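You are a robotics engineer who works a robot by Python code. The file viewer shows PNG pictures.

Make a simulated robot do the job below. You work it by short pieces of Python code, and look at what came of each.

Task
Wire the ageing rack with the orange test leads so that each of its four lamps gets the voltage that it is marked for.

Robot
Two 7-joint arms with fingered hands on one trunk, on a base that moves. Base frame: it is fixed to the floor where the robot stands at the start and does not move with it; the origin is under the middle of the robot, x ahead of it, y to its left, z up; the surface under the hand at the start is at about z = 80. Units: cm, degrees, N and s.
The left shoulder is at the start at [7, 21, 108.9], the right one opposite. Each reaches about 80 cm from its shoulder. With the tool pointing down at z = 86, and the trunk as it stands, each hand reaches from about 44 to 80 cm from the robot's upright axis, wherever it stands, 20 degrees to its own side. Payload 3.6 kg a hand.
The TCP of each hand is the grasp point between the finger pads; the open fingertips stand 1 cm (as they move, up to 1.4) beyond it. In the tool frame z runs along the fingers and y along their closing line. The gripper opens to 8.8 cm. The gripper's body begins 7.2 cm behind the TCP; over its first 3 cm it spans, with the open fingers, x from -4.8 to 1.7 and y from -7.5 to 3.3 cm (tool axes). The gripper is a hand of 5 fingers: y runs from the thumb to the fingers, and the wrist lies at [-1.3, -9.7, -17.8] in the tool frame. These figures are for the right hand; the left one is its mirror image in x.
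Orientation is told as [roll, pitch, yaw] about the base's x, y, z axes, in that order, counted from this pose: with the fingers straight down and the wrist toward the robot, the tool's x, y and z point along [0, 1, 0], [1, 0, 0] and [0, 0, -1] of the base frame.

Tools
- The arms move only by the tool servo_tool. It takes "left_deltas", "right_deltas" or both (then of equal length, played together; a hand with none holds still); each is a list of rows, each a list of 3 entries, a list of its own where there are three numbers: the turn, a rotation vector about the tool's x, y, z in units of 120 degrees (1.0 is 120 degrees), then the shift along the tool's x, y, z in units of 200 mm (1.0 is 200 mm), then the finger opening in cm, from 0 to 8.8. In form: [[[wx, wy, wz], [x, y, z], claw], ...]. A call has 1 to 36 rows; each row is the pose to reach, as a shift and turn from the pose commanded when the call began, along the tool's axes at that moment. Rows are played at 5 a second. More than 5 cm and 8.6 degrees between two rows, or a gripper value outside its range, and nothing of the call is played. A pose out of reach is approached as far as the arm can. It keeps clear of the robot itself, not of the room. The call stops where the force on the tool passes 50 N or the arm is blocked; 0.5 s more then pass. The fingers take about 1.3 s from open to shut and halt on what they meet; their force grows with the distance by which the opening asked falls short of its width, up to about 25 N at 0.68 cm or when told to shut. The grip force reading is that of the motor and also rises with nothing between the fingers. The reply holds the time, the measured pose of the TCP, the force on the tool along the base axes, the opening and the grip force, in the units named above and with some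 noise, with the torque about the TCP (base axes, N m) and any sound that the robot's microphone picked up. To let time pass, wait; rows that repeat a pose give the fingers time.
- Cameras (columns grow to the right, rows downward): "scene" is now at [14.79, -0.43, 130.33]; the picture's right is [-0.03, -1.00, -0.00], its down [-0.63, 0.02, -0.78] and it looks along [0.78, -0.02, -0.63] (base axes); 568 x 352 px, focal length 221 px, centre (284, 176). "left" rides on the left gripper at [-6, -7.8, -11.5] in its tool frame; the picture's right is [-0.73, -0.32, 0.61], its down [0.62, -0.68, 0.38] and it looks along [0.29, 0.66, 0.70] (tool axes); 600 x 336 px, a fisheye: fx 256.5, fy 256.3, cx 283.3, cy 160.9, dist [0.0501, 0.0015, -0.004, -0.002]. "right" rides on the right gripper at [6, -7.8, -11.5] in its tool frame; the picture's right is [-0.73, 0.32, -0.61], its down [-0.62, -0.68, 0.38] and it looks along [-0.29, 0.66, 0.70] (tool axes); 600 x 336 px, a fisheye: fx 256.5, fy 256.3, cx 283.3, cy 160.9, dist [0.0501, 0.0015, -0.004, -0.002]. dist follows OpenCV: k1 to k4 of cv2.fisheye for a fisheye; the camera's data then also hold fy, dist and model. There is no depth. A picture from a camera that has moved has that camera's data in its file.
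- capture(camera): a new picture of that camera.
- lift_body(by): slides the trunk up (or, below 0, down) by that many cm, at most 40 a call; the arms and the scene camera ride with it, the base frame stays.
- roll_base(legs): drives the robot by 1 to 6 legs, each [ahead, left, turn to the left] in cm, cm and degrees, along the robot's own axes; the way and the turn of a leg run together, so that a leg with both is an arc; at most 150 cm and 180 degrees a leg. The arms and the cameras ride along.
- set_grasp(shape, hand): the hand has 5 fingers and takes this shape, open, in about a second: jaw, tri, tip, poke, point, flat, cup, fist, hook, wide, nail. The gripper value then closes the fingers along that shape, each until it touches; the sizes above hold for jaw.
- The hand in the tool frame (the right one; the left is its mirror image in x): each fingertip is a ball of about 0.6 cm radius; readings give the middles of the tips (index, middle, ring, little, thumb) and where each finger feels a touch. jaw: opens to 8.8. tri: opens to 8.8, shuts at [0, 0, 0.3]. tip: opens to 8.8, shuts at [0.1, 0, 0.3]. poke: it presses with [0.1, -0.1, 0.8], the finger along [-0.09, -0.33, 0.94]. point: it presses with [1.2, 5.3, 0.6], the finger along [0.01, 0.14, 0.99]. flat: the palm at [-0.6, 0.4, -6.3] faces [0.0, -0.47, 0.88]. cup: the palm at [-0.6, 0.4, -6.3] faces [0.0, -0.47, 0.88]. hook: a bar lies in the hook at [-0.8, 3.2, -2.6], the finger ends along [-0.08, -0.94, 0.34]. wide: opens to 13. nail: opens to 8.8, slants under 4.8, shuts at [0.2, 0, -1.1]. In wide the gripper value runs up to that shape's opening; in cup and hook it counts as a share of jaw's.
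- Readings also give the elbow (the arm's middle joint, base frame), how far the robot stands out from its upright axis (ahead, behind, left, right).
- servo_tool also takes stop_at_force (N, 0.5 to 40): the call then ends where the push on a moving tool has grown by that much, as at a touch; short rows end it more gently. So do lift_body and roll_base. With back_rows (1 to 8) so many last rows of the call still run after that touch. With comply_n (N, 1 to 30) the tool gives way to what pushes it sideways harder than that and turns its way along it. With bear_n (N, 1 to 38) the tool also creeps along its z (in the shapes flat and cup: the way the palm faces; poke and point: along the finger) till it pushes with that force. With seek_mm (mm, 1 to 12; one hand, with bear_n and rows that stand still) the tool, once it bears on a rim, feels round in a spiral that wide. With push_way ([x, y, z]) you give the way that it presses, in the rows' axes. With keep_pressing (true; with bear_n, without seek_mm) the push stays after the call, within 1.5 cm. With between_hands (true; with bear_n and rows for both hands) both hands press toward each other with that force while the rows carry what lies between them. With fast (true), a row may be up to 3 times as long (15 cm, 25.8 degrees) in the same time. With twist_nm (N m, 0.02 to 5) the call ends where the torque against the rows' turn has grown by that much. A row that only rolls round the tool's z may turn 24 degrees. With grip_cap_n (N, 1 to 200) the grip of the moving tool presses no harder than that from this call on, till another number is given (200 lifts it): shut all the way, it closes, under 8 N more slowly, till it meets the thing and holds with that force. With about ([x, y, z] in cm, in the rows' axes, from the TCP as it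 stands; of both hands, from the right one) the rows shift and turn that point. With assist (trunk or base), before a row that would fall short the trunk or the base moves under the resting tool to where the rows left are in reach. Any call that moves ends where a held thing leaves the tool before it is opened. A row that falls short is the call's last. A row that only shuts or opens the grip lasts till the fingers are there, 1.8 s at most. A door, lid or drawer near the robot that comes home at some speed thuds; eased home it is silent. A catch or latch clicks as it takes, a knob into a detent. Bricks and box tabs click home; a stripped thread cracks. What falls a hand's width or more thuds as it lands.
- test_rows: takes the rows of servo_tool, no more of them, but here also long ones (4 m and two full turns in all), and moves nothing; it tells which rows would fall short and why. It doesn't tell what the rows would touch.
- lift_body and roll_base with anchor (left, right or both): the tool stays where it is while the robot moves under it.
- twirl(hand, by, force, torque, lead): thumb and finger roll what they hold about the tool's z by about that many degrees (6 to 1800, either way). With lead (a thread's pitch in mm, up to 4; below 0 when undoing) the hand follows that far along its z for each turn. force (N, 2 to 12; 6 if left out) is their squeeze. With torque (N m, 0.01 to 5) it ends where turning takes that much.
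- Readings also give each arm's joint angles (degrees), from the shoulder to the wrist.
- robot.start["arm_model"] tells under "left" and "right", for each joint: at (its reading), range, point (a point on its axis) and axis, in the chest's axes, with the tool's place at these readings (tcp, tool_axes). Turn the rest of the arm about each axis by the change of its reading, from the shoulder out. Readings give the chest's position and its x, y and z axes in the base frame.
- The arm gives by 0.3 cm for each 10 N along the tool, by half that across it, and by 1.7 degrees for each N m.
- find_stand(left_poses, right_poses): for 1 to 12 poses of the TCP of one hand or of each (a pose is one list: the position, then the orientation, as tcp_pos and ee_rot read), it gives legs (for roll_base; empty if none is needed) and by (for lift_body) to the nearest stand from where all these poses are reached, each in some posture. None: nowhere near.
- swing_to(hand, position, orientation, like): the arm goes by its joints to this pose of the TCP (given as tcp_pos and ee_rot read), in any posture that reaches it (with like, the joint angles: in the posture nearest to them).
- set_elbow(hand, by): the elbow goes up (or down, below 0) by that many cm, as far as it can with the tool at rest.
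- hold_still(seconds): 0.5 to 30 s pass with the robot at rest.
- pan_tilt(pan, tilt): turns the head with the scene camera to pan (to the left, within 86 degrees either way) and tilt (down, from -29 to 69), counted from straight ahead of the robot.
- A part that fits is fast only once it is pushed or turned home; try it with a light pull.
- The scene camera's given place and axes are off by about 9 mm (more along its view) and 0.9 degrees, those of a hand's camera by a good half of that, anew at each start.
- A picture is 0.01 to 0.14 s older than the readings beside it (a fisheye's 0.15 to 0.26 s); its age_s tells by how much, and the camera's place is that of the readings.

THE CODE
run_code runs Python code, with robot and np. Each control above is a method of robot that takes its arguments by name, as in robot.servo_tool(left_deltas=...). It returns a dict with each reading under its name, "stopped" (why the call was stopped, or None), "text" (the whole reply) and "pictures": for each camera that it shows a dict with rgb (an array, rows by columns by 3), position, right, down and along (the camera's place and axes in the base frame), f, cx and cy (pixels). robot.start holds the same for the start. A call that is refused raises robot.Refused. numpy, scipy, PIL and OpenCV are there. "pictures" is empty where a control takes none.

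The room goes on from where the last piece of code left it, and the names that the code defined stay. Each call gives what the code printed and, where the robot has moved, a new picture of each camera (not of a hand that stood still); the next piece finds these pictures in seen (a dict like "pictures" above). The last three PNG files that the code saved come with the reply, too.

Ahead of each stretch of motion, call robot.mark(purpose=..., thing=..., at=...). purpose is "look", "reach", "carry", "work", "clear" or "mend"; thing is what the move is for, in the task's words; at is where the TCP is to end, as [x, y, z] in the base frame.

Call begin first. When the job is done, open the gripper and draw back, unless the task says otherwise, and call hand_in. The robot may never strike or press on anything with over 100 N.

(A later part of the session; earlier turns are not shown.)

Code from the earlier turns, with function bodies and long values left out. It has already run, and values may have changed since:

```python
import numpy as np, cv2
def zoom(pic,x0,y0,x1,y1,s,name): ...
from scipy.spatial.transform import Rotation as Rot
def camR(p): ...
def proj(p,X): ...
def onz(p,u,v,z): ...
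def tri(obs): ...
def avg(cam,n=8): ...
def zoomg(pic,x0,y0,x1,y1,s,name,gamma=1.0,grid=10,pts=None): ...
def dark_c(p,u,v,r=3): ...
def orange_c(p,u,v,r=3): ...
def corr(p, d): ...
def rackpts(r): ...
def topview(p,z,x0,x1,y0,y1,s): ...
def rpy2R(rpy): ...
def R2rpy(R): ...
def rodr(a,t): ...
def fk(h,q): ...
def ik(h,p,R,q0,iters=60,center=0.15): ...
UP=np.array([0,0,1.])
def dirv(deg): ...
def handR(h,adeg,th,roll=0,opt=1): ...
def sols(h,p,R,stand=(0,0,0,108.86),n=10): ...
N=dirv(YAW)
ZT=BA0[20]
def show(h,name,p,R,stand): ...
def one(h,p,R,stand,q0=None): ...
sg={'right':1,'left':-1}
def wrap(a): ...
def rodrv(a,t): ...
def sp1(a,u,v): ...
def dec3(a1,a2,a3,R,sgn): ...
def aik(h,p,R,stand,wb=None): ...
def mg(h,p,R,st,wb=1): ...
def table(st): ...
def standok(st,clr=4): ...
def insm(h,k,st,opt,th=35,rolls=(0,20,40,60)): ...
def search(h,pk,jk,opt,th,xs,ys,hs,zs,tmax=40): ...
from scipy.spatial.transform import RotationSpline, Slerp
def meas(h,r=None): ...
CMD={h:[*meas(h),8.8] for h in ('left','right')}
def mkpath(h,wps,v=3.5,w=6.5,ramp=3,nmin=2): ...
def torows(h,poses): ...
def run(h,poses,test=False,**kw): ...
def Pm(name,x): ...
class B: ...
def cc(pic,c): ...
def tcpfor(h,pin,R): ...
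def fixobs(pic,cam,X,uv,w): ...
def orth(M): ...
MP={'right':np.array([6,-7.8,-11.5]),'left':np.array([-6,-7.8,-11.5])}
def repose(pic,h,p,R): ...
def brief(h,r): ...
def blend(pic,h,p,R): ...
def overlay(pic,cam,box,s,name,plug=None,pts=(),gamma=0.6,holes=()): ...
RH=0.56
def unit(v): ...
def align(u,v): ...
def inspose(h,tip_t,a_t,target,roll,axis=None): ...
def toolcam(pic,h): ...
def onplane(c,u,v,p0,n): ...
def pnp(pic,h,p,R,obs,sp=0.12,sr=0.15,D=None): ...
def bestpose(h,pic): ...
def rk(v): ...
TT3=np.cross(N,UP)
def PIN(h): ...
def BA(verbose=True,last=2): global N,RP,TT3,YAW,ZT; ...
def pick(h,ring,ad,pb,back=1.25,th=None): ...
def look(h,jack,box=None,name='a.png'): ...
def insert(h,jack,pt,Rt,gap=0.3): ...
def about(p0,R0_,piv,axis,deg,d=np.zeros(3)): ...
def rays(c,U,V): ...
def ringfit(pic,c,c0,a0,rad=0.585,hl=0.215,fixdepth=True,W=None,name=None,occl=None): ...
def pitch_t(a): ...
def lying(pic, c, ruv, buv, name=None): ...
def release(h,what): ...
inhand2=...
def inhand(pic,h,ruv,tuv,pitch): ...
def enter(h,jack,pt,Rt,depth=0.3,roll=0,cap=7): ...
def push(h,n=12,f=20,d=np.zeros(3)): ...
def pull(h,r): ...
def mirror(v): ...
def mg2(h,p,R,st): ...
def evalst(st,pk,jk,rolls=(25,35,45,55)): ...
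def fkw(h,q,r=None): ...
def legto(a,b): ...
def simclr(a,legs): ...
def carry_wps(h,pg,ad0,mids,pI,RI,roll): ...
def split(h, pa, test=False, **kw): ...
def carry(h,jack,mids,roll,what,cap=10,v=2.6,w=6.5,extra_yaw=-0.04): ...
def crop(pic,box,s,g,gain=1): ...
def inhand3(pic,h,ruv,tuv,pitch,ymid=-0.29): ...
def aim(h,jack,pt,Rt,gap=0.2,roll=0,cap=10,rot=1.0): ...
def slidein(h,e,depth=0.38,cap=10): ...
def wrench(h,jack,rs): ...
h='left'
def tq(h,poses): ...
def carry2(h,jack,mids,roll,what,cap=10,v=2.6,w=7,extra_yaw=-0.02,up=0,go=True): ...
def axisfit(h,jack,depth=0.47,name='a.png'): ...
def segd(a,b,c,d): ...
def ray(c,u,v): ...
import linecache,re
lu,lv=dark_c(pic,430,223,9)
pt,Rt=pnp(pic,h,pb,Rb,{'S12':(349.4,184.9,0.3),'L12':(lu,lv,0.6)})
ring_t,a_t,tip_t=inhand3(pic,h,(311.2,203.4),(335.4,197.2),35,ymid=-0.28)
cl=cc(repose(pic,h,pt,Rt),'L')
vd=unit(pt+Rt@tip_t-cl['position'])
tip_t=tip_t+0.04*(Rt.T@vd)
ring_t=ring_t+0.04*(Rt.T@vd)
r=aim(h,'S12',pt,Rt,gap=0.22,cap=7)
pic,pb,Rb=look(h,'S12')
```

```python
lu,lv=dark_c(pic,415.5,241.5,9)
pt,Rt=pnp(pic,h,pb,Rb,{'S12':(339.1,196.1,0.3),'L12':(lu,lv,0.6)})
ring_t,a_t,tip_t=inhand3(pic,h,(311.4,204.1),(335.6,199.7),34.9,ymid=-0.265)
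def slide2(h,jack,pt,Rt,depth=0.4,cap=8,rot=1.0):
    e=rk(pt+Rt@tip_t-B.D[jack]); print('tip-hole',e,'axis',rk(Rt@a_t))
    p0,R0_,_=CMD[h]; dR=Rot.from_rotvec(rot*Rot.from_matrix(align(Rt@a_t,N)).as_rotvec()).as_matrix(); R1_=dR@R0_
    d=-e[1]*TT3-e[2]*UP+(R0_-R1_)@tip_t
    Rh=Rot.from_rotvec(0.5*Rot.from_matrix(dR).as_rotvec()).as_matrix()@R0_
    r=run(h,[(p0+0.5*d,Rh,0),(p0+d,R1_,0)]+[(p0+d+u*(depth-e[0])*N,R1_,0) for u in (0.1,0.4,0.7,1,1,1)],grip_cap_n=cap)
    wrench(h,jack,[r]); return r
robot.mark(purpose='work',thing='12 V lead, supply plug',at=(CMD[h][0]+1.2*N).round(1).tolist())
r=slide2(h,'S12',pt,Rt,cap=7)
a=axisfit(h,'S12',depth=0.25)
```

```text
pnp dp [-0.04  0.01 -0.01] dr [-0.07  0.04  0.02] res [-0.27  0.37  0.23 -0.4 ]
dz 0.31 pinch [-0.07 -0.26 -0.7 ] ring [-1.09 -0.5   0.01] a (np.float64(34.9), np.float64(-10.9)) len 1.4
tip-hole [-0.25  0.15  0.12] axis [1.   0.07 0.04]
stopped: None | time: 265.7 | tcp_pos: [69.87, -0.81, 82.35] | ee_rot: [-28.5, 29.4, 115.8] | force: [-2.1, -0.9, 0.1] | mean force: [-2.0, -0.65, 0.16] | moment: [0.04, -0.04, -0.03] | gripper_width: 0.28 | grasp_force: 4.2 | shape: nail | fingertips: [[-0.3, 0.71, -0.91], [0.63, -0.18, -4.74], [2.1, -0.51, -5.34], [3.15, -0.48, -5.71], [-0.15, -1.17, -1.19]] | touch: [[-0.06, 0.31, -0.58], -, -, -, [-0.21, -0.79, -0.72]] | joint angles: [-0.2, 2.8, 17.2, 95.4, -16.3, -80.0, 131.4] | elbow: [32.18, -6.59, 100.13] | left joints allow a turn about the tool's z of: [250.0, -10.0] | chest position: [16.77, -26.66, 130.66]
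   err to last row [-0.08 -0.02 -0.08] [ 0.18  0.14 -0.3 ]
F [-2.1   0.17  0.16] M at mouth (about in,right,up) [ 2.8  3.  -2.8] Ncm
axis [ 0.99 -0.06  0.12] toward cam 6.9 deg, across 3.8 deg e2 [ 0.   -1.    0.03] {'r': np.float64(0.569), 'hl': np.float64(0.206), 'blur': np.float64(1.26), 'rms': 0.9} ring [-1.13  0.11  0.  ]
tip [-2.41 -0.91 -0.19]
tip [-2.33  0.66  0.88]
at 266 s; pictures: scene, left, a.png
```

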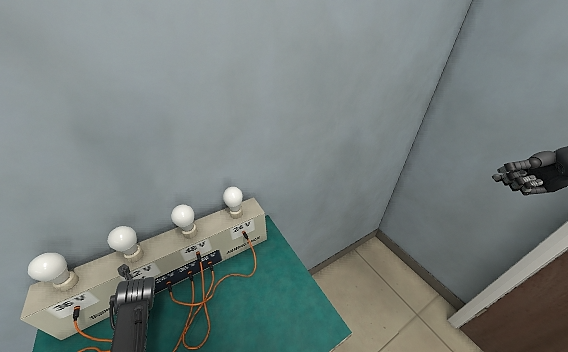

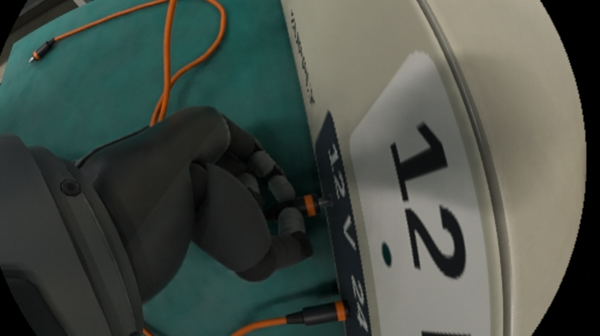

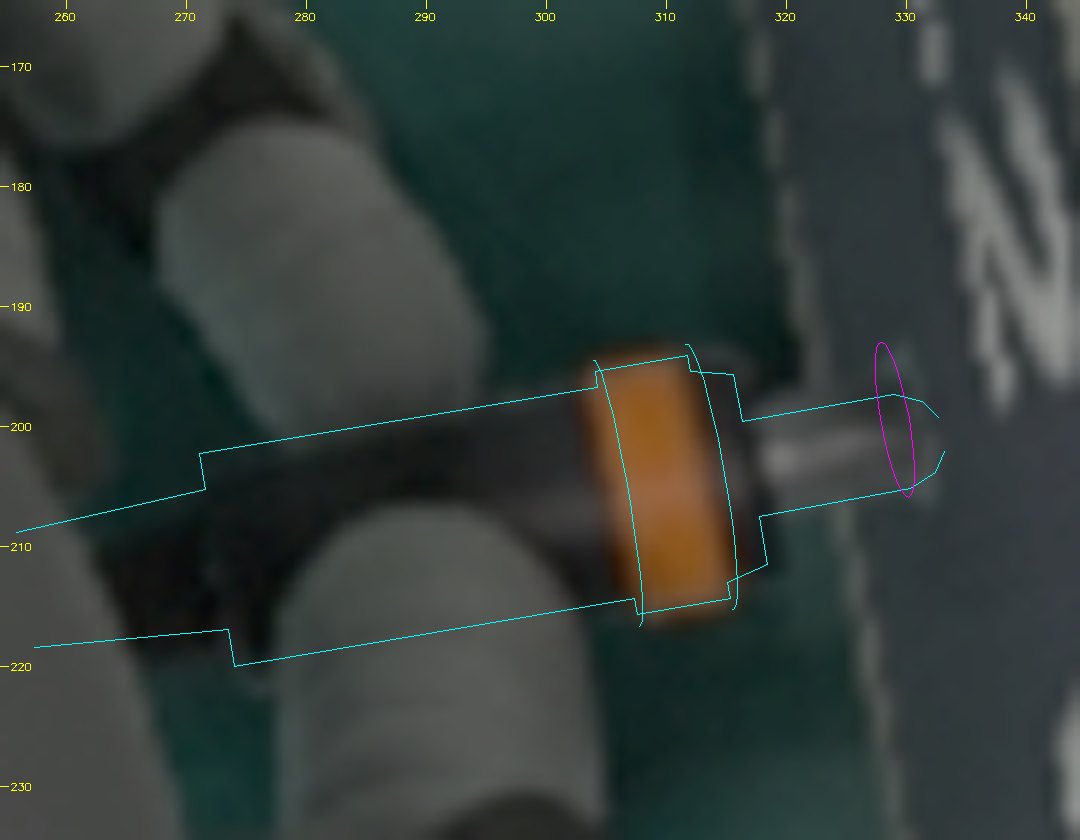

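```python
idx=[i for i in range(1,140) if linecache.getlines('code%d'%i)]
print(idx[-45:])
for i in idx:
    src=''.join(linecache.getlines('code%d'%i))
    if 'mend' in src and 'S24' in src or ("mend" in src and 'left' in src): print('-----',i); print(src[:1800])
```

```text
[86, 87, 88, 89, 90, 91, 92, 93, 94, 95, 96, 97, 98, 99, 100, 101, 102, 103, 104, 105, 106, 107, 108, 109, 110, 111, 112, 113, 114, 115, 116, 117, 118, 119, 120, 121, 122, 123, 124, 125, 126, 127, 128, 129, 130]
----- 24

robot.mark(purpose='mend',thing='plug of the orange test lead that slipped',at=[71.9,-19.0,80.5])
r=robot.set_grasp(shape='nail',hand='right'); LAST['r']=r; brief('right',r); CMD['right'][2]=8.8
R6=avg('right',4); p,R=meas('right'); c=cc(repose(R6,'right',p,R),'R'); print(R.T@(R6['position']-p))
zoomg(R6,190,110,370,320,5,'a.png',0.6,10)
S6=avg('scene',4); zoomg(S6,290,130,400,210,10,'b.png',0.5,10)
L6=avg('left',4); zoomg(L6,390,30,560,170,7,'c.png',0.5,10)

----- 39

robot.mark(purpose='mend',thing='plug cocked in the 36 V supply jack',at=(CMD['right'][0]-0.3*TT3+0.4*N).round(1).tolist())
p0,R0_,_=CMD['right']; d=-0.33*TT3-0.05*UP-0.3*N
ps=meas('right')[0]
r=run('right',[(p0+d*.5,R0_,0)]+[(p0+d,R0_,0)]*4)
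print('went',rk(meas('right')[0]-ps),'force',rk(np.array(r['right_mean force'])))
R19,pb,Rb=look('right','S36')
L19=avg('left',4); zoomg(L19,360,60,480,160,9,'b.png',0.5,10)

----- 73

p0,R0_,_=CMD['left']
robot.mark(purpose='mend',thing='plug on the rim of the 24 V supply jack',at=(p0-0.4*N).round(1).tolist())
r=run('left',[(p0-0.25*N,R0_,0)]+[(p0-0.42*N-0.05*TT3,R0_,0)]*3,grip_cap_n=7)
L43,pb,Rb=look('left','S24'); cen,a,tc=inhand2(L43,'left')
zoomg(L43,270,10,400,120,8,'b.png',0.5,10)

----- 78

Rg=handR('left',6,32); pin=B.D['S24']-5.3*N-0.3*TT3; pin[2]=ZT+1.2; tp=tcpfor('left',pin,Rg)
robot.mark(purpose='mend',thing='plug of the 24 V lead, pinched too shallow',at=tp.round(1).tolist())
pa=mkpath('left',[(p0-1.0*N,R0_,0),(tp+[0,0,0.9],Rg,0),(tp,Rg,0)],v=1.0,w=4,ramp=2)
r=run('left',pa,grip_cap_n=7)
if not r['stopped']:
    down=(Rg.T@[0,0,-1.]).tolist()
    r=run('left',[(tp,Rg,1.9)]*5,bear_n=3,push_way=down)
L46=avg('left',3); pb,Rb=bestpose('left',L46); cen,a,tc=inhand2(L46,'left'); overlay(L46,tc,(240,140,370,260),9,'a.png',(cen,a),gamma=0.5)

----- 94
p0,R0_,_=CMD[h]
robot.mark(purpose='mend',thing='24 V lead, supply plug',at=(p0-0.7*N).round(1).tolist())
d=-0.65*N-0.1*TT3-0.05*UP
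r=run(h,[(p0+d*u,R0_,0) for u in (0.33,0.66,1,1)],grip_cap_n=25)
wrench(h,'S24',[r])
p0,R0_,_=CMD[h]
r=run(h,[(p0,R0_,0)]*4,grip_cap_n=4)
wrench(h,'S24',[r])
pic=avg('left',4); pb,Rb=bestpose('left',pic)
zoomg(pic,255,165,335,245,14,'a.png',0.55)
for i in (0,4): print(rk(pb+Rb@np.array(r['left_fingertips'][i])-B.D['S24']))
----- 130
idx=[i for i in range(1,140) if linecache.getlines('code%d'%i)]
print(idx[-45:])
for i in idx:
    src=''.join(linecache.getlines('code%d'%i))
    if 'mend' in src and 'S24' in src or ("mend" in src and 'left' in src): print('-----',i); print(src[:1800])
at 266 s; pictures: none, as the robot has not moved
```

```python
p0,R0_,_=CMD[h]
for ad_ in (10,5,0,-5):
    Rg=handR('left',ad_,32,-2*sg[h]); pin=B.D['S12']-5.2*N-0.9*TT3; pin[2]=ZT+1.25; tp=tcpfor('left',pin,Rg)
    pa=mkpath('left',[(p0-1.0*N,rodr(UP,np.radians(-3))@R0_,0),(tp+[0,0,0.9],Rg,0),(tp,Rg,0)],v=1.0,w=5,ramp=2)
    s_=tq(h,pa+[(tp-[0,0,0.8],Rg,0)]); print(ad_,len(pa),s_)
    if 'every' in s_: break
if 'every' in s_:
    robot.mark(purpose='mend',thing='12 V lead, supply plug pinched too shallow',at=tp.round(1).tolist())
    r=run('left',pa,grip_cap_n=7)
    if not r['stopped']:
        down=(Rg.T@[0,0,-1.]).tolist()
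        r=run('left',[(tp,Rg,0)]*1+[(tp,Rg,1.9)]*4,bear_n=3,push_way=down)
    pic=avg('left',4); pb,Rb=bestpose('left',pic); cen,a,tc=inhand2(pic,'left'); overlay(pic,tc,(240,150,360,250),9,'a.png',(cen,a),gamma=0.5)
```

```text
10 10 every row is in reach
stopped: None | time: 268.7 | tcp_pos: [66.69, -0.57, 80.2] | ee_rot: [-32.3, -2.0, 99.8] | force: [0.4, 0.5, 2.2] | moment: [-0.02, -0.01, -0.02] | gripper_width: 0.21 | grasp_force: 4.1 | shape: nail | fingertips: [[-0.42, 0.65, -0.95], [0.7, -0.22, -4.48], [2.09, -0.51, -5.1], [2.95, -0.64, -5.57], [-0.1, -1.12, -1.11]] | touch: [[0.03, 0.31, -0.47], -, -, -, [-0.16, -0.77, -0.69]] | joint angles: [-5.1, 5.7, 1.1, 89.1, -43.6, -78.6, 133.0] | elbow: [30.06, -5.07, 99.91] | left joints allow a turn about the tool's z of: [180.0, -30.0] | chest position: [16.78, -26.67, 130.73]
   err to last row [-0.19 -0.16 -0.02] [ 0.05 -0.3  -0.21]
stopped: None | time: 270.6 | tcp_pos: [66.9, -0.48, 79.83] | ee_rot: [-32.3, -2.0, 99.8] | force: [0.3, -1.0, 0.8] | mean force: [0.06, -0.2, 0.66] | moment: [-0.03, -0.02, -0.01] | gripper_width: 1.96 | grasp_force: 0.1 | shape: nail | fingertips: [[-0.23, 1.56, -0.98], [0.85, -0.23, -4.0], [2.01, -0.61, -4.52], [3.11, -0.82, -5.28], [-0.19, -1.69, -1.13]] | joint angles: [-5.0, 5.7, 1.1, 88.4, -43.6, -78.2, 133.4] | elbow: [30.23, -5.12, 100.07] | left joints allow a turn about the tool's z of: [170.0, -30.0] | chest position: [16.81, -26.66, 130.72]
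   err to last row [ 0.02 -0.07 -0.39] [ 0.05 -0.3  -0.21]
ring [-0.98 -0.95 -0.33] pitch,yaw (np.float64(32.6), np.float64(-20.3)) {'r': np.float64(0.526), 'hl': np.float64(0.204), 'blur': np.float64(1.26), 'rms': 1.6} [309.82 210.17]
at 271 s; pictures: scene, left, a.png
```

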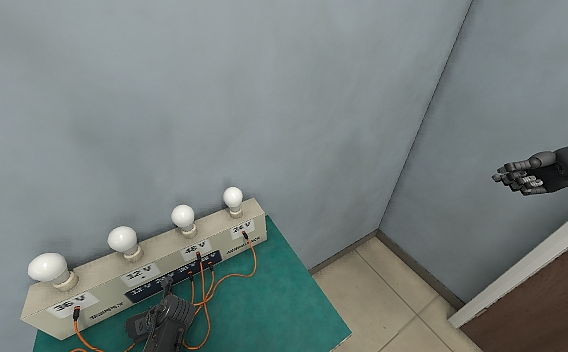

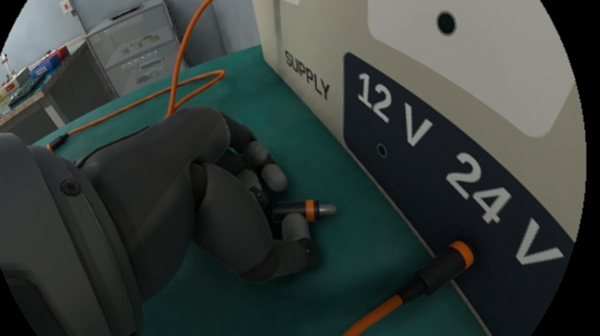

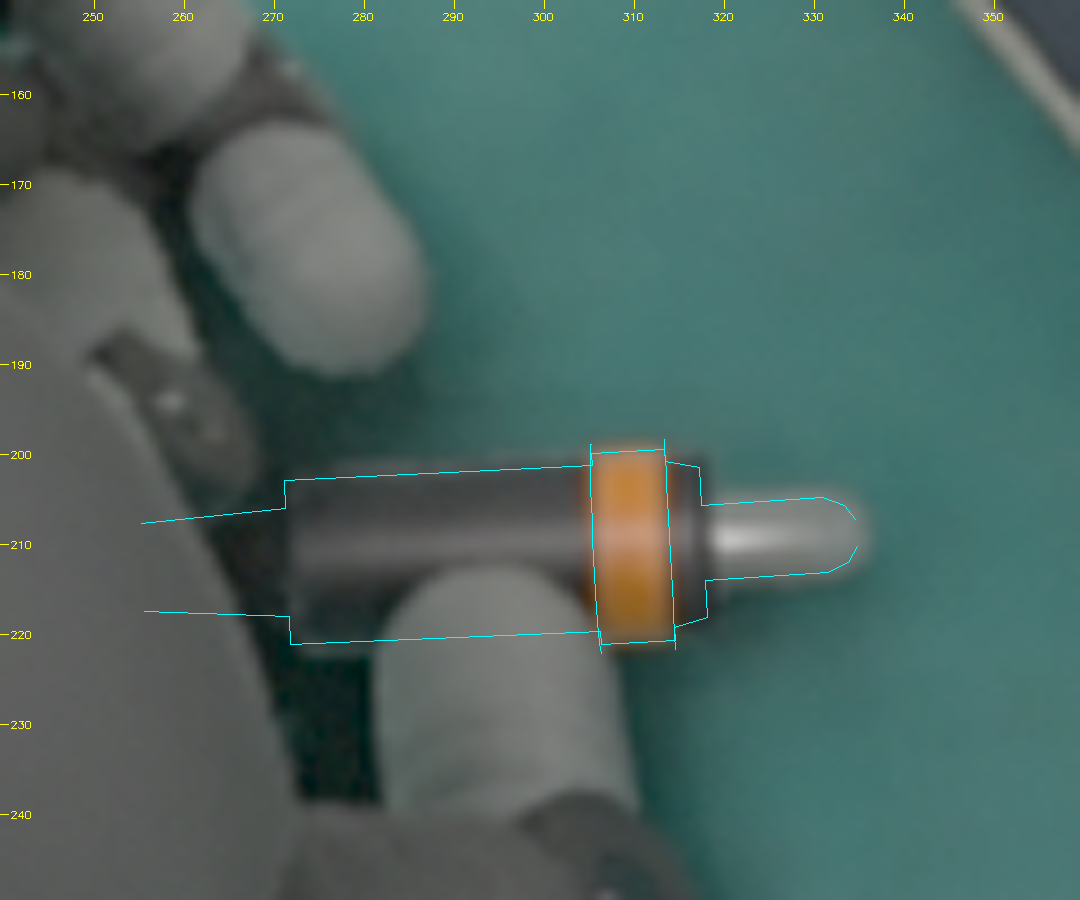

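```python
c=cc(repose(pic,'left',pb,Rb),'L')
obs={'S12':(*dark_c(pic,381.5,150.5,4),0.5),'L12':(*dark_c(pic,447,23.5,13),0.6)}; print(obs,[proj(c,B.D[k]) for k in obs])
pt,Rt=pnp(pic,h,pb,Rb,obs,sp=0.15)
ring=onz(c,309.8,210.2,ZT+RH); tip=onz(c,336.5,208.8,ZT+RH); rear=onz(c,272,211.7,ZT+.55); ad=np.degrees(np.arctan2(*(tip-rear)[[1,0]])); print(ring,ad,np.linalg.norm(tip-ring),np.linalg.norm(rear-ring))
p0,R0_,_=CMD['left']
use=ad+3
Rg=handR('left',use,32,-2.5*sg[h]); g=ring-1.45*dirv(ad); tp=tcpfor('left',np.r_[g[:2],0],Rg); tp[2]=p0[2]+0.12; tp[:2]+=(p0-pb)[:2]
pa=mkpath('left',[(tp,Rg,2.0)],v=0.5,w=5.5,ramp=1,nmin=3)
s_=tq(h,pa); print(tp-p0,s_)
if 'every' in s_:
    run('left',pa)
    down=(Rg.T@[0,0,-1.]).tolist()
    r=run('left',[(tp,Rg,2.0)]*4+[(tp,Rg,0.0)]*4,bear_n=4.5,push_way=down,grip_cap_n=5)
    p,R=meas(h); print('tips',[p+R@np.array(r[h+'_fingertips'][i]) for i in (0,4)])
    pic=avg('left',4); pb,Rb=bestpose(h,pic); cen,a,tc=inhand2(pic,'left'); overlay(pic,tc,(250,160,350,240),11,'a.png',(cen,a),gamma=0.5)
```

```text
{'S12': (np.float64(381.53919473495097), np.float64(150.15471755205476), 0.5), 'L12': (np.float64(445.84672013447613), np.float64(23.11296509674194), 0.6)} [array([380.42, 148.82]), array([444.83,  18.3 ])]
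pnp dp [-0.09 -0.03  0.16] dr [-0.01 -0.01  0.  ] res [-0.19  0.22  0.09 -0.26]
[67.63 -1.36 80.61] -11.705120570998005 1.4406424469108048 2.0750870768027947
[-0.2  -0.47  0.12] every row is in reach
stopped: None | time: 271.9 | tcp_pos: [66.62, -0.94, 80.04] | ee_rot: [-31.5, -2.6, 81.3] | force: [1.0, -0.4, 0.2] | moment: [-0.01, 0.0, -0.02] | gripper_width: 1.96 | grasp_force: 0.1 | shape: nail | fingertips: [[-0.23, 1.56, -0.98], [0.85, -0.23, -4.0], [2.01, -0.61, -4.52], [3.11, -0.82, -5.28], [-0.19, -1.69, -1.13]] | joint angles: [-12.2, 11.9, -1.5, 94.9, -37.3, -67.1, 123.7] | elbow: [27.33, -1.15, 100.64] | left joints allow a turn about the tool's z of: [160.0, -50.0] | chest position: [16.79, -26.64, 130.72]
   err to last row [-0.08  0.01  0.09] [0.17 0.48 0.03]
stopped: None | time: 274.4 | tcp_pos: [66.48, -1.11, 79.58] | ee_rot: [-31.5, -2.3, 81.3] | force: [-0.3, -1.2, 2.0] | mean force: [-0.32, -0.68, 2.71] | moment: [-0.03, 0.04, -0.01] | gripper_width: 0.74 | grasp_force: 4.6 | shape: nail | fingertips: [[-0.3, 0.72, -1.14], [0.67, -0.28, -4.7], [2.04, -0.5, -5.2], [3.04, -0.61, -5.74], [-0.3, -1.27, -1.17]] | touch: [[-0.2, 0.28, -1.1], -, -, -, [-0.21, -1.22, -0.91]] | joint angles: [-12.1, 11.8, -1.5, 93.9, -37.5, -66.3, 124.3] | elbow: [27.43, -1.1, 100.7] | left joints allow a turn about the tool's z of: [160.0, -50.0] | chest position: [16.81, -26.69, 130.88]
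   err to last row [-0.22 -0.16 -0.37] [-0.12  0.52  0.03]
tips [array([66.25, -0.39, 80.74]), array([65.93, -2.36, 80.68])]
ring [-1.22 -0.25 -0.27] pitch,yaw (np.float64(25.6), np.float64(-11.0)) {'r': np.float64(0.634), 'hl': np.float64(0.212), 'blur': np.float64(1.27), 'rms': 2.2} [308.72 197.86]
at 274 s; pictures: scene, left, a.png
```

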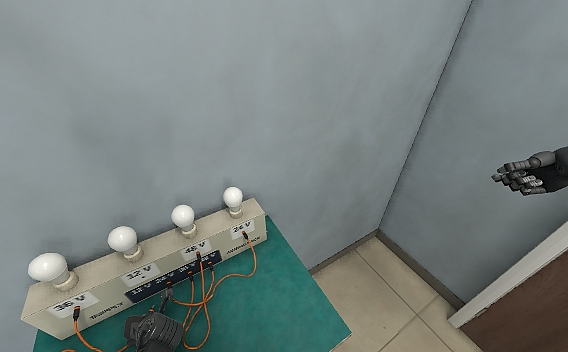

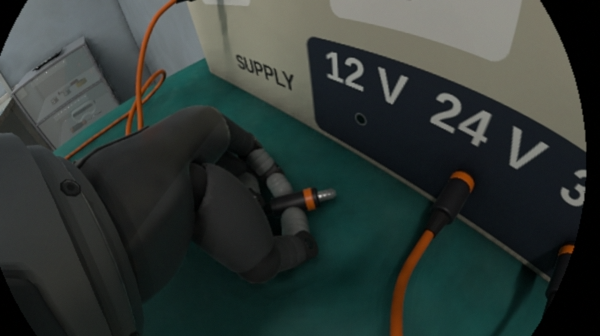

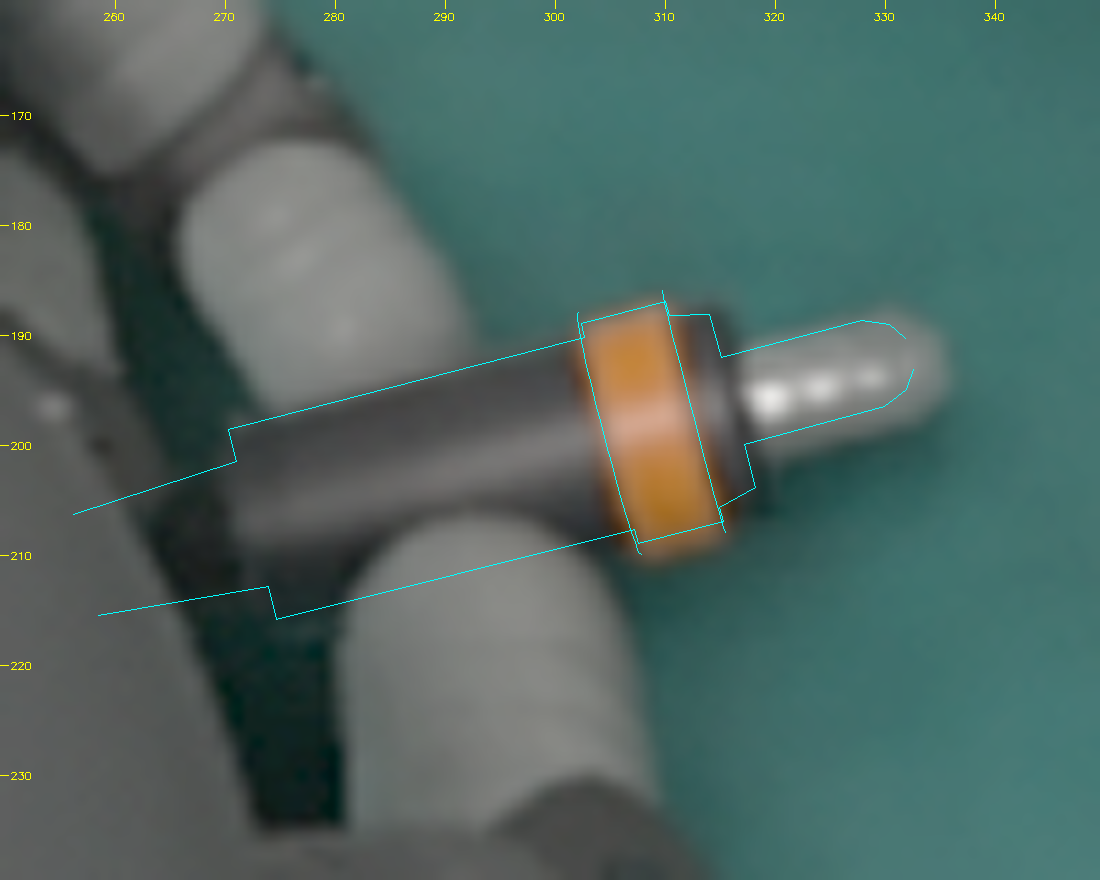

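```python
ring_t,a_t,tip_t=inhand3(pic,'left',(308.7,197.9),(336,191.8),27,ymid=-0.26)
print('world',pb+Rb@ring_t,pb+Rb@tip_t)
a_v=unit(a_t+[0,0.02,0]); tip_v=ring_t+1.42*a_v+[0,-0.03,0.08]
p0,Rg,_=CMD['left']
for roll in (34,40,45):
    pI,RI=inspose('left',tip_v,a_v,B.D['S12']-0.55*N,roll)
    sl=Slerp([0,1],Rot.from_matrix([Rg,RI]))
    pa=mkpath('left',[(p0+[0.1,0,1.2],sl(0.15).as_matrix(),0),(pI-0.8*N,sl(0.9).as_matrix(),0),(pI,RI,0)],v=0.9,w=6,ramp=2)
    s_=tq(h,pa+[(pI+2.2*N,RI,0),(pI+0.5*N,rodr(UP,np.radians(4))@RI,0)]); print(roll,len(pa),s_)
    if 'every' in s_: break
if 'every' in s_:
    robot.mark(purpose='carry',thing='12 V lead, supply plug',at=pI.round(1).tolist())
    r=run('left',pa+pa[-1:],grip_cap_n=8)
    pic,pb,Rb=look('left','S12'); cen,a,tc=inhand2(pic,'left'); zoomg(pic,295,170,365,220,16,'b.png',0.55)
```

```text
dz -0.28 pinch [-0.38 -0.26 -1.2 ] ring [-1.37 -0.52 -0.69] a (np.float64(27.0), np.float64(-12.9)) len 1.49
world [67.22 -1.8  80.9 ] [68.54 -2.33 81.  ]
34 10 every row is in reach
stopped: None | time: 277.1 | tcp_pos: [69.08, -1.23, 81.66] | ee_rot: [-19.6, 32.3, 117.3] | force: [-0.3, 0.5, 0.4] | moment: [0.03, -0.02, 0.0] | gripper_width: 0.48 | grasp_force: 3.1 | shape: nail | fingertips: [[-0.29, 0.74, -0.99], [0.67, -0.28, -4.7], [2.1, -0.45, -5.33], [3.08, -0.54, -5.81], [-0.2, -1.18, -1.09]] | touch: [[-0.16, 0.31, -0.96], -, -, -, [-0.26, -0.84, -1.0]] | joint angles: [7.4, -8.7, 34.1, 94.1, -19.8, -80.7, 110.2] | elbow: [34.3, -12.58, 100.89] | left joints allow a turn about the tool's z of: [360.0, 0.0] | chest position: [16.9, -26.64, 130.81]
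   err to last row [ 0.14  0.1  -0.24] [ 0.16 -0.14  0.13]
pred {'L12': [398.0, 267.2], 'S12': [344.8, 189.8], 'S24': [368.4, 300.8]}
tip-hole [-0.54 -0.01 -0.07]
ring [-1.21 -0.38 -0.25] pitch,yaw (np.float64(25.5), np.float64(-11.1)) {'r': np.float64(0.568), 'hl': np.float64(0.207), 'blur': np.float64(1.24), 'rms': 0.7} [309.75 199.89]
at 277 s; pictures: scene, left, a.png, b.png
```

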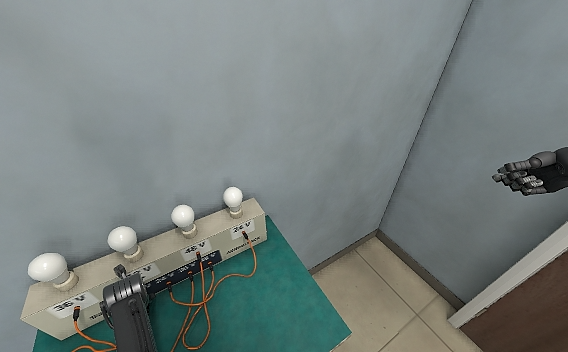

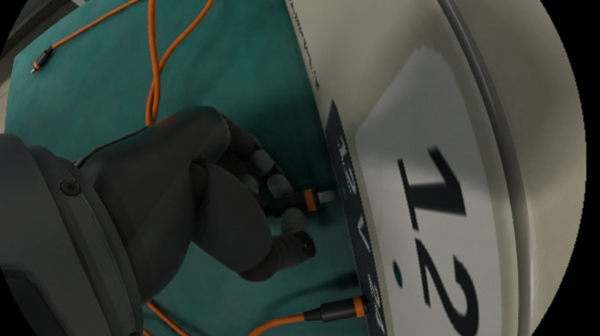

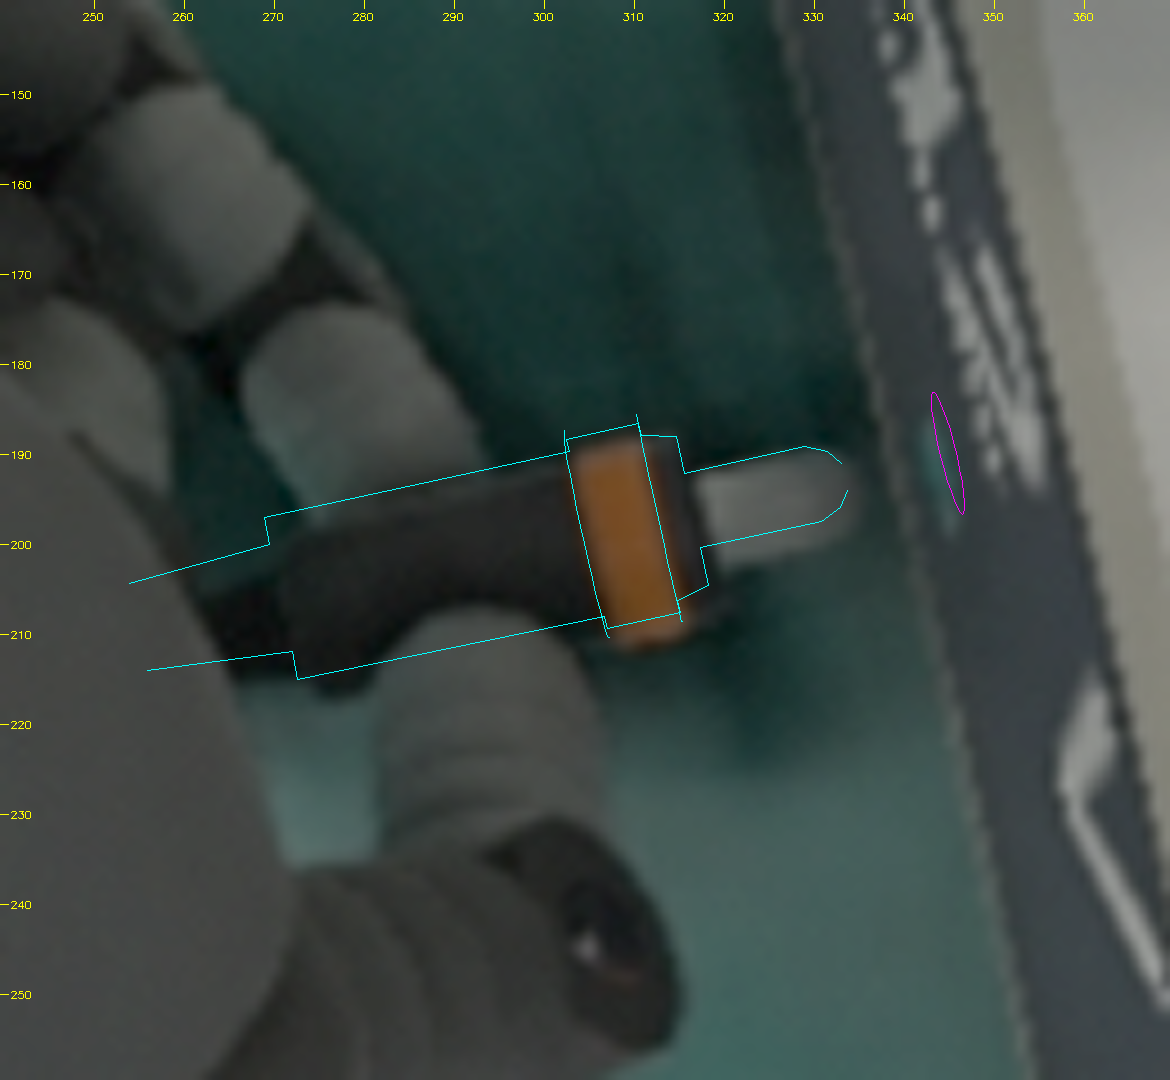

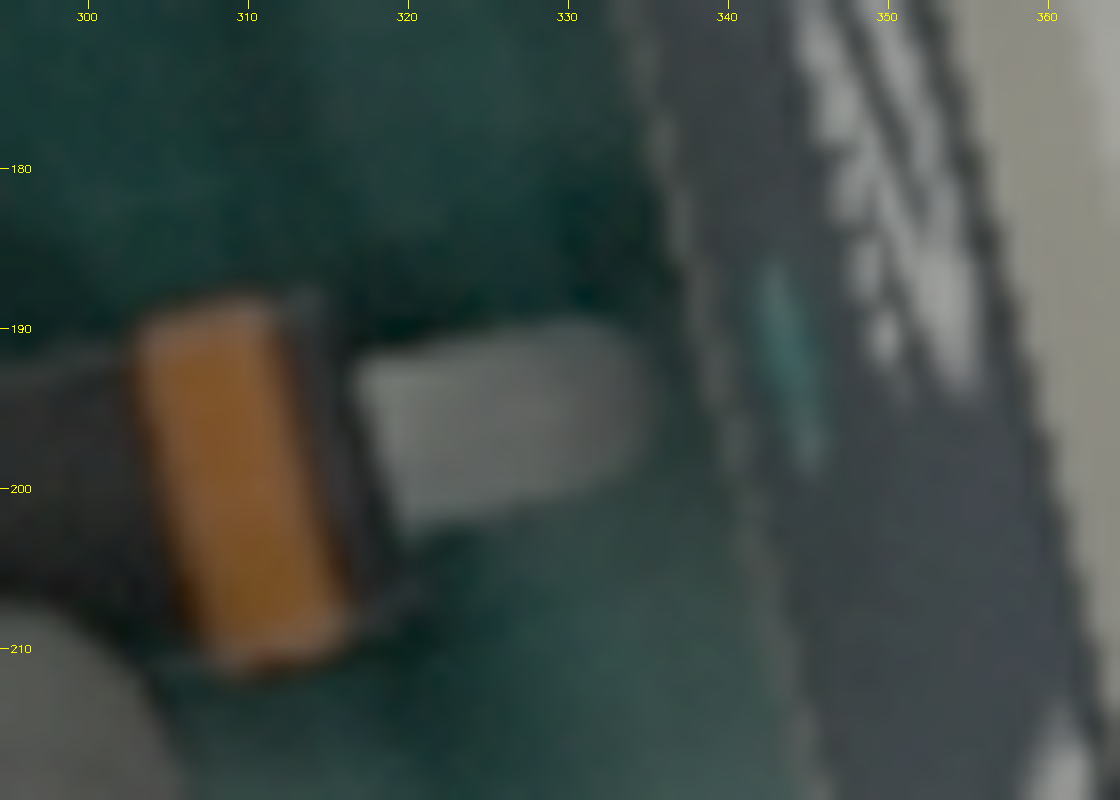

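```python
lu,lv=dark_c(pic,397.5,273,12); print(lu,lv)
pt,Rt=pnp(pic,h,pb,Rb,{'S12':(343.9,192.4,0.3),'L12':(lu,lv,0.6)})
ring_t,a_t,tip_t=inhand3(pic,h,(309.75,199.9),(335.6,194.0),27,ymid=-0.16)
print(rk(pt+Rt@tip_t-B.D['S12']),rk(Rt@a_t))
print('cam when home',rk(pt+Rt@MP[h]+2.0*N-(B.D['S12']*[1,1,0]+[0,0,B.D['TL'][2]])))
```

```text
397.1943085982335 273.7869155147463
pnp dp [ 0.06  0.14 -0.1 ] dr [-0.03 -0.03 -0.  ] res [ 0.31  0.03 -0.27 -0.2 ]
dz 0.12 pinch [-0.19 -0.16 -0.84] ring [-1.23 -0.42 -0.31] a (np.float64(27.0), np.float64(-12.6)) len 1.45
[-0.43 -0.   -0.57] [1.   0.01 0.01]
cam when home [ 0.81 -0.46  1.84]
at 277 s; pictures: none, as the robot has not moved
```

```python
r=aim(h,'S12',pt,Rt,gap=0.22,roll=9,cap=8)
pic,pb,Rb=look(h,'S12')
cen,a,tc=inhand2(pic,h)
zoomg(pic,295,170,365,220,16,'b.png',0.55)
ps=avg('scene',8); zoomg(ps,110,250,180,330,12,'c.png',0.7)
```

```text
tip-hole [-0.43 -0.   -0.57] axis [1.   0.01 0.01]
stopped: None | time: 278.1 | tcp_pos: [69.21, -1.23, 82.15] | ee_rot: [-17.8, 36.7, 118.6] | force: [-0.5, 0.6, -0.4] | moment: [-0.02, 0.0, -0.03] | gripper_width: 0.48 | grasp_force: 3.8 | shape: nail | fingertips: [[-0.29, 0.74, -0.99], [0.72, -0.24, -4.63], [2.1, -0.45, -5.33], [3.05, -0.54, -5.66], [-0.2, -1.18, -1.09]] | touch: [[-0.16, 0.38, -0.96], -, -, -, [-0.3, -0.82, -1.04]] | joint angles: [11.2, -12.0, 42.0, 94.8, -18.5, -80.9, 103.2] | elbow: [35.26, -14.62, 101.32] | left hand out of reach, approached as far as the arm can: row 4 (row 4: the arm would meet the robot's body; short by 0.3 cm and 4.0 degrees) | left joints allow a turn about the tool's z of: [360.0, 0.0] | chest position: [16.92, -26.65, 130.81]
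   err to last row [ 0.03  0.2  -0.4 ] [ 4.48  0.58 -0.15]
pred {'L12': [386.0, 289.5], 'S12': [340.3, 192.0], 'S24': [360.7, 295.1]}
tip-hole [-0.31  0.05 -0.05]
ring [-1.2  -0.42 -0.29] pitch,yaw (np.float64(26.5), np.float64(-11.8)) {'r': np.float64(0.551), 'hl': np.float64(0.209), 'blur': np.float64(1.25), 'rms': 1.0} [309.56 200.33]
at 278 s; pictures: scene, left, a.png, b.png, c.png
```

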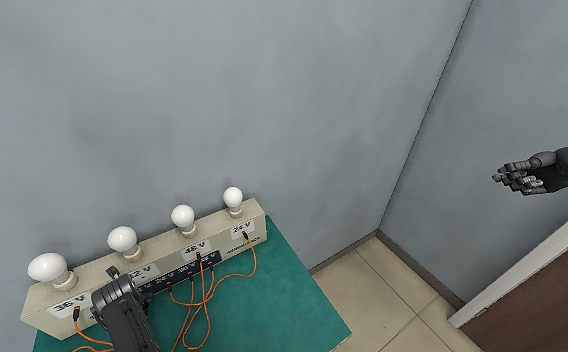

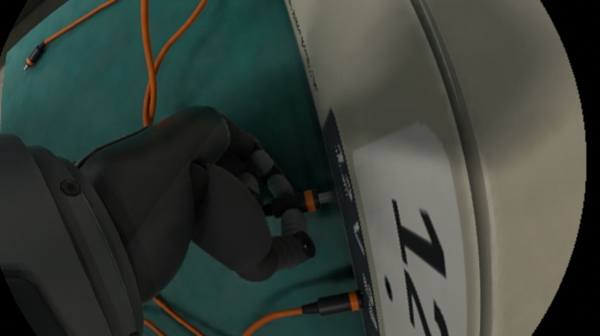

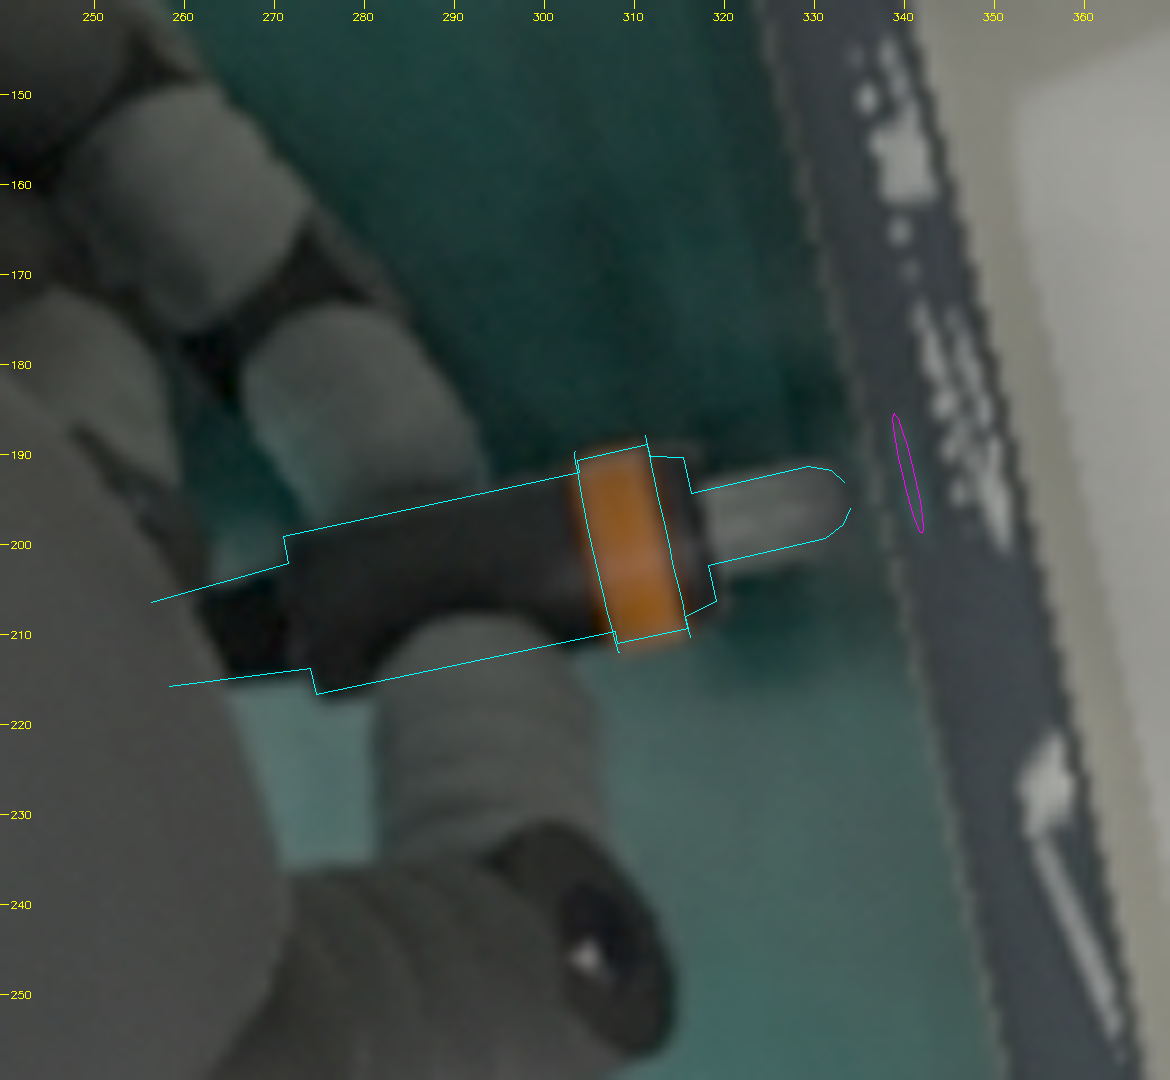

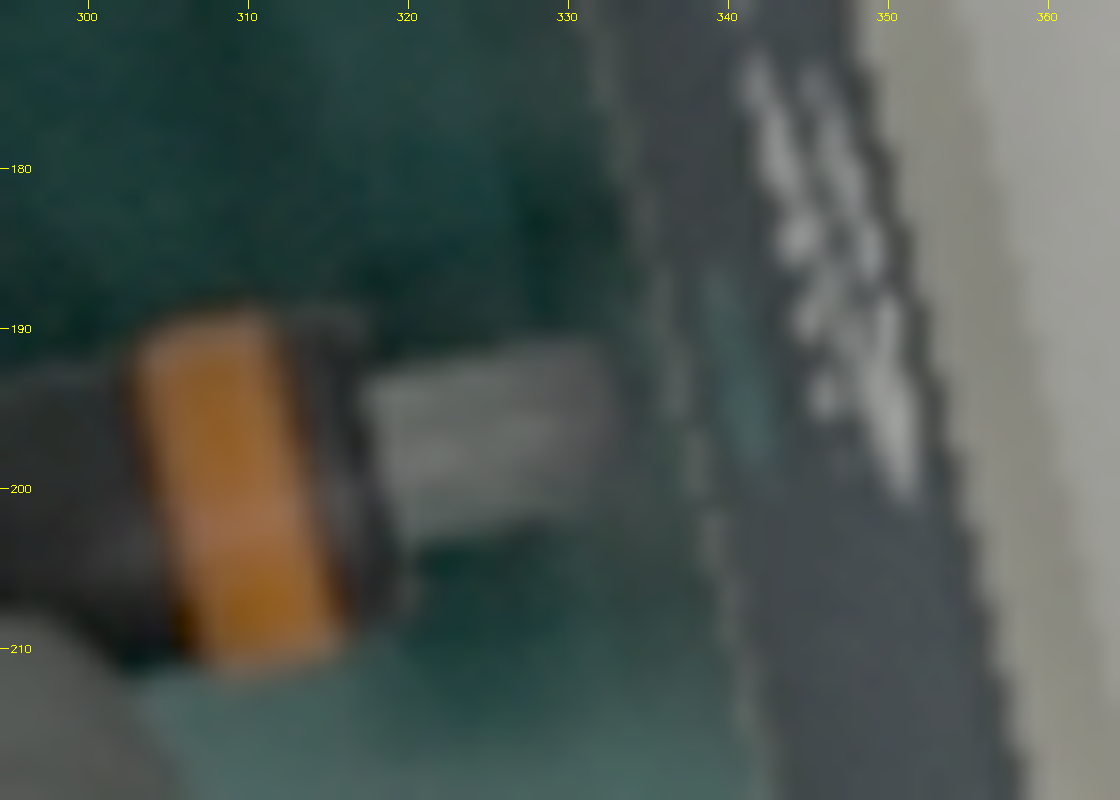

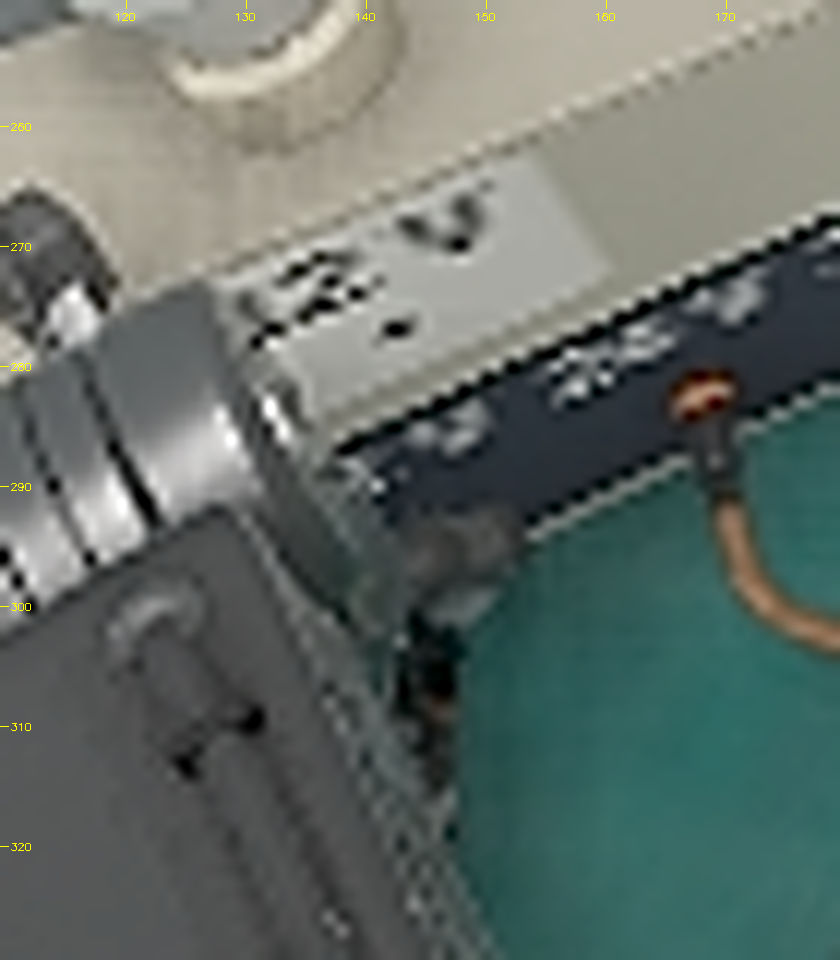

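```python
pm,Rm=meas(h); CMD[h][0]=pm+np.array([0,0,0.1]); CMD[h][1]=Rm
pb,Rb=bestpose(h,pic)
lu,lv=dark_c(pic,389,291,12); print(lu,lv)
pt,Rt=pnp(pic,h,pb,Rb,{'S12':(340.7,192.8,0.3),'L12':(lu,lv,0.6)})
ring_t,a_t,tip_t=inhand3(pic,h,(309.56,200.3),(335.3,194.8),27.5,ymid=-0.17)
e=rk(pt+Rt@tip_t-B.D['S12']); print(e,rk(Rt@a_t))
p0,R0_,_=CMD[h]; d=-e[1]*TT3-e[2]*UP
print(tq(h,[(p0+d+u*N,R0_,0) for u in (0,0.3,0.7,1.2,2.0,2.6)]))
print(tq(h,[(p0+d+u*N+0.3*UP,R0_,0) for u in (0.7,1.2,2.0,2.6)]))
```

```text
388.10863850740236 288.23792920653835
pnp dp [-0.01 -0.01 -0.09] dr [-0.03 -0.01 -0.  ] res [ 0.07  0.22 -0.11 -0.25]
dz 0.11 pinch [-0.2  -0.17 -0.85] ring [-1.22 -0.44 -0.32] a (np.float64(27.5), np.float64(-13.3)) len 1.44
[-0.31  0.06 -0.21] [1.   0.02 0.01]
left hand would fall short: row 2 (row 2: the arm would meet the robot's body; short by 0.4 cm and 0.0 degrees; another posture of the arm reaches the last pose; with assist the robot looks for a place from which the rows are in reach)
left hand would fall short: row 1, 2 (row 1: the arm would meet the robot's body; short by 0.9 cm and 0.0 degrees; another posture of the arm reaches the last pose; with assist the robot looks for a place from which the rows are in reach)
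at 278 s; pictures: scene
```

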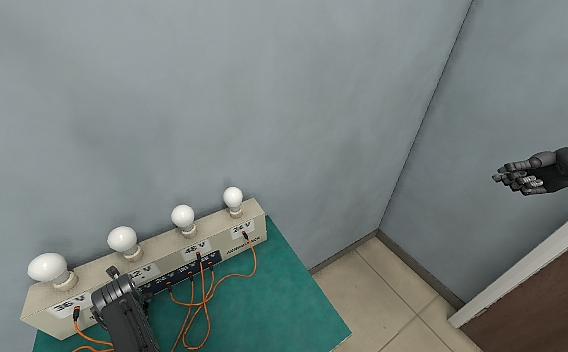

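```python
for back in (2,3,4,5):
    R1_=rodr(N,np.radians(-back*sg[h]))@R0_; d=-e[1]*TT3-e[2]*UP+(R0_-R1_)@tip_t
    s1=tq(h,[(p0+d+u*N,R1_,0) for u in (0,0.3,0.7,1.2,2.0,2.6)]); s2=tq(h,[(p0+d,R1_,0)]+[(p0+d+u*N+0.35*UP,R1_,0) for u in (0.7,1.2,2.0,2.6)])
    print(back,s1[:60],'|',s2[:60])
    if 'every' in s1 and 'every' in s2: break
if 'every' in s1 and 'every' in s2:
    robot.mark(purpose='work',thing='12 V lead, supply plug',at=(p0+1.3*N).round(1).tolist())
    r=run(h,[(p0+0.5*d,Slerp([0,1],Rot.from_matrix([R0_,R1_]))(0.5).as_matrix(),0),(p0+d+0.05*N,R1_,0),(p0+d+0.1*N,R1_,0),(p0+d+0.1*N,R1_,0)],grip_cap_n=8)
    pic,pb,Rb=look(h,'S12'); zoomg(pic,295,170,365,220,16,'b.png',0.55)
```

```text
2 every row is in reach | left hand would fall short: row 2 (row 2: the arm would meet
3 every row is in reach | left hand would fall short: row 2 (row 2: the arm would meet
4 every row is in reach | every row is in reach
stopped: None | time: 278.9 | tcp_pos: [69.28, -1.13, 82.5] | ee_rot: [-18.9, 33.1, 118.1] | force: [-1.3, 0.3, 0.1] | moment: [-0.02, 0.0, -0.03] | gripper_width: 0.48 | grasp_force: 3.8 | shape: nail | fingertips: [[-0.29, 0.74, -0.99], [0.72, -0.24, -4.63], [2.1, -0.45, -5.33], [3.05, -0.54, -5.66], [-0.2, -1.18, -1.09]] | touch: [[-0.15, 0.34, -0.96], -, -, -, [-0.3, -0.78, -1.06]] | joint angles: [11.3, -12.4, 40.1, 94.9, -22.9, -80.8, 104.6] | elbow: [35.46, -14.72, 101.31] | left joints allow a turn about the tool's z of: [360.0, 0.0] | chest position: [16.92, -26.65, 130.81]
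   err to last row [-0.   -0.04  0.06] [-0.3  -0.01  0.13]
pred {'L12': [379.3, 270.4], 'S12': [338.2, 193.0], 'S24': [360.1, 298.7]}
tip-hole [-0.22  0.05  0.22]
at 279 s; pictures: scene, left, a.png, b.png
```

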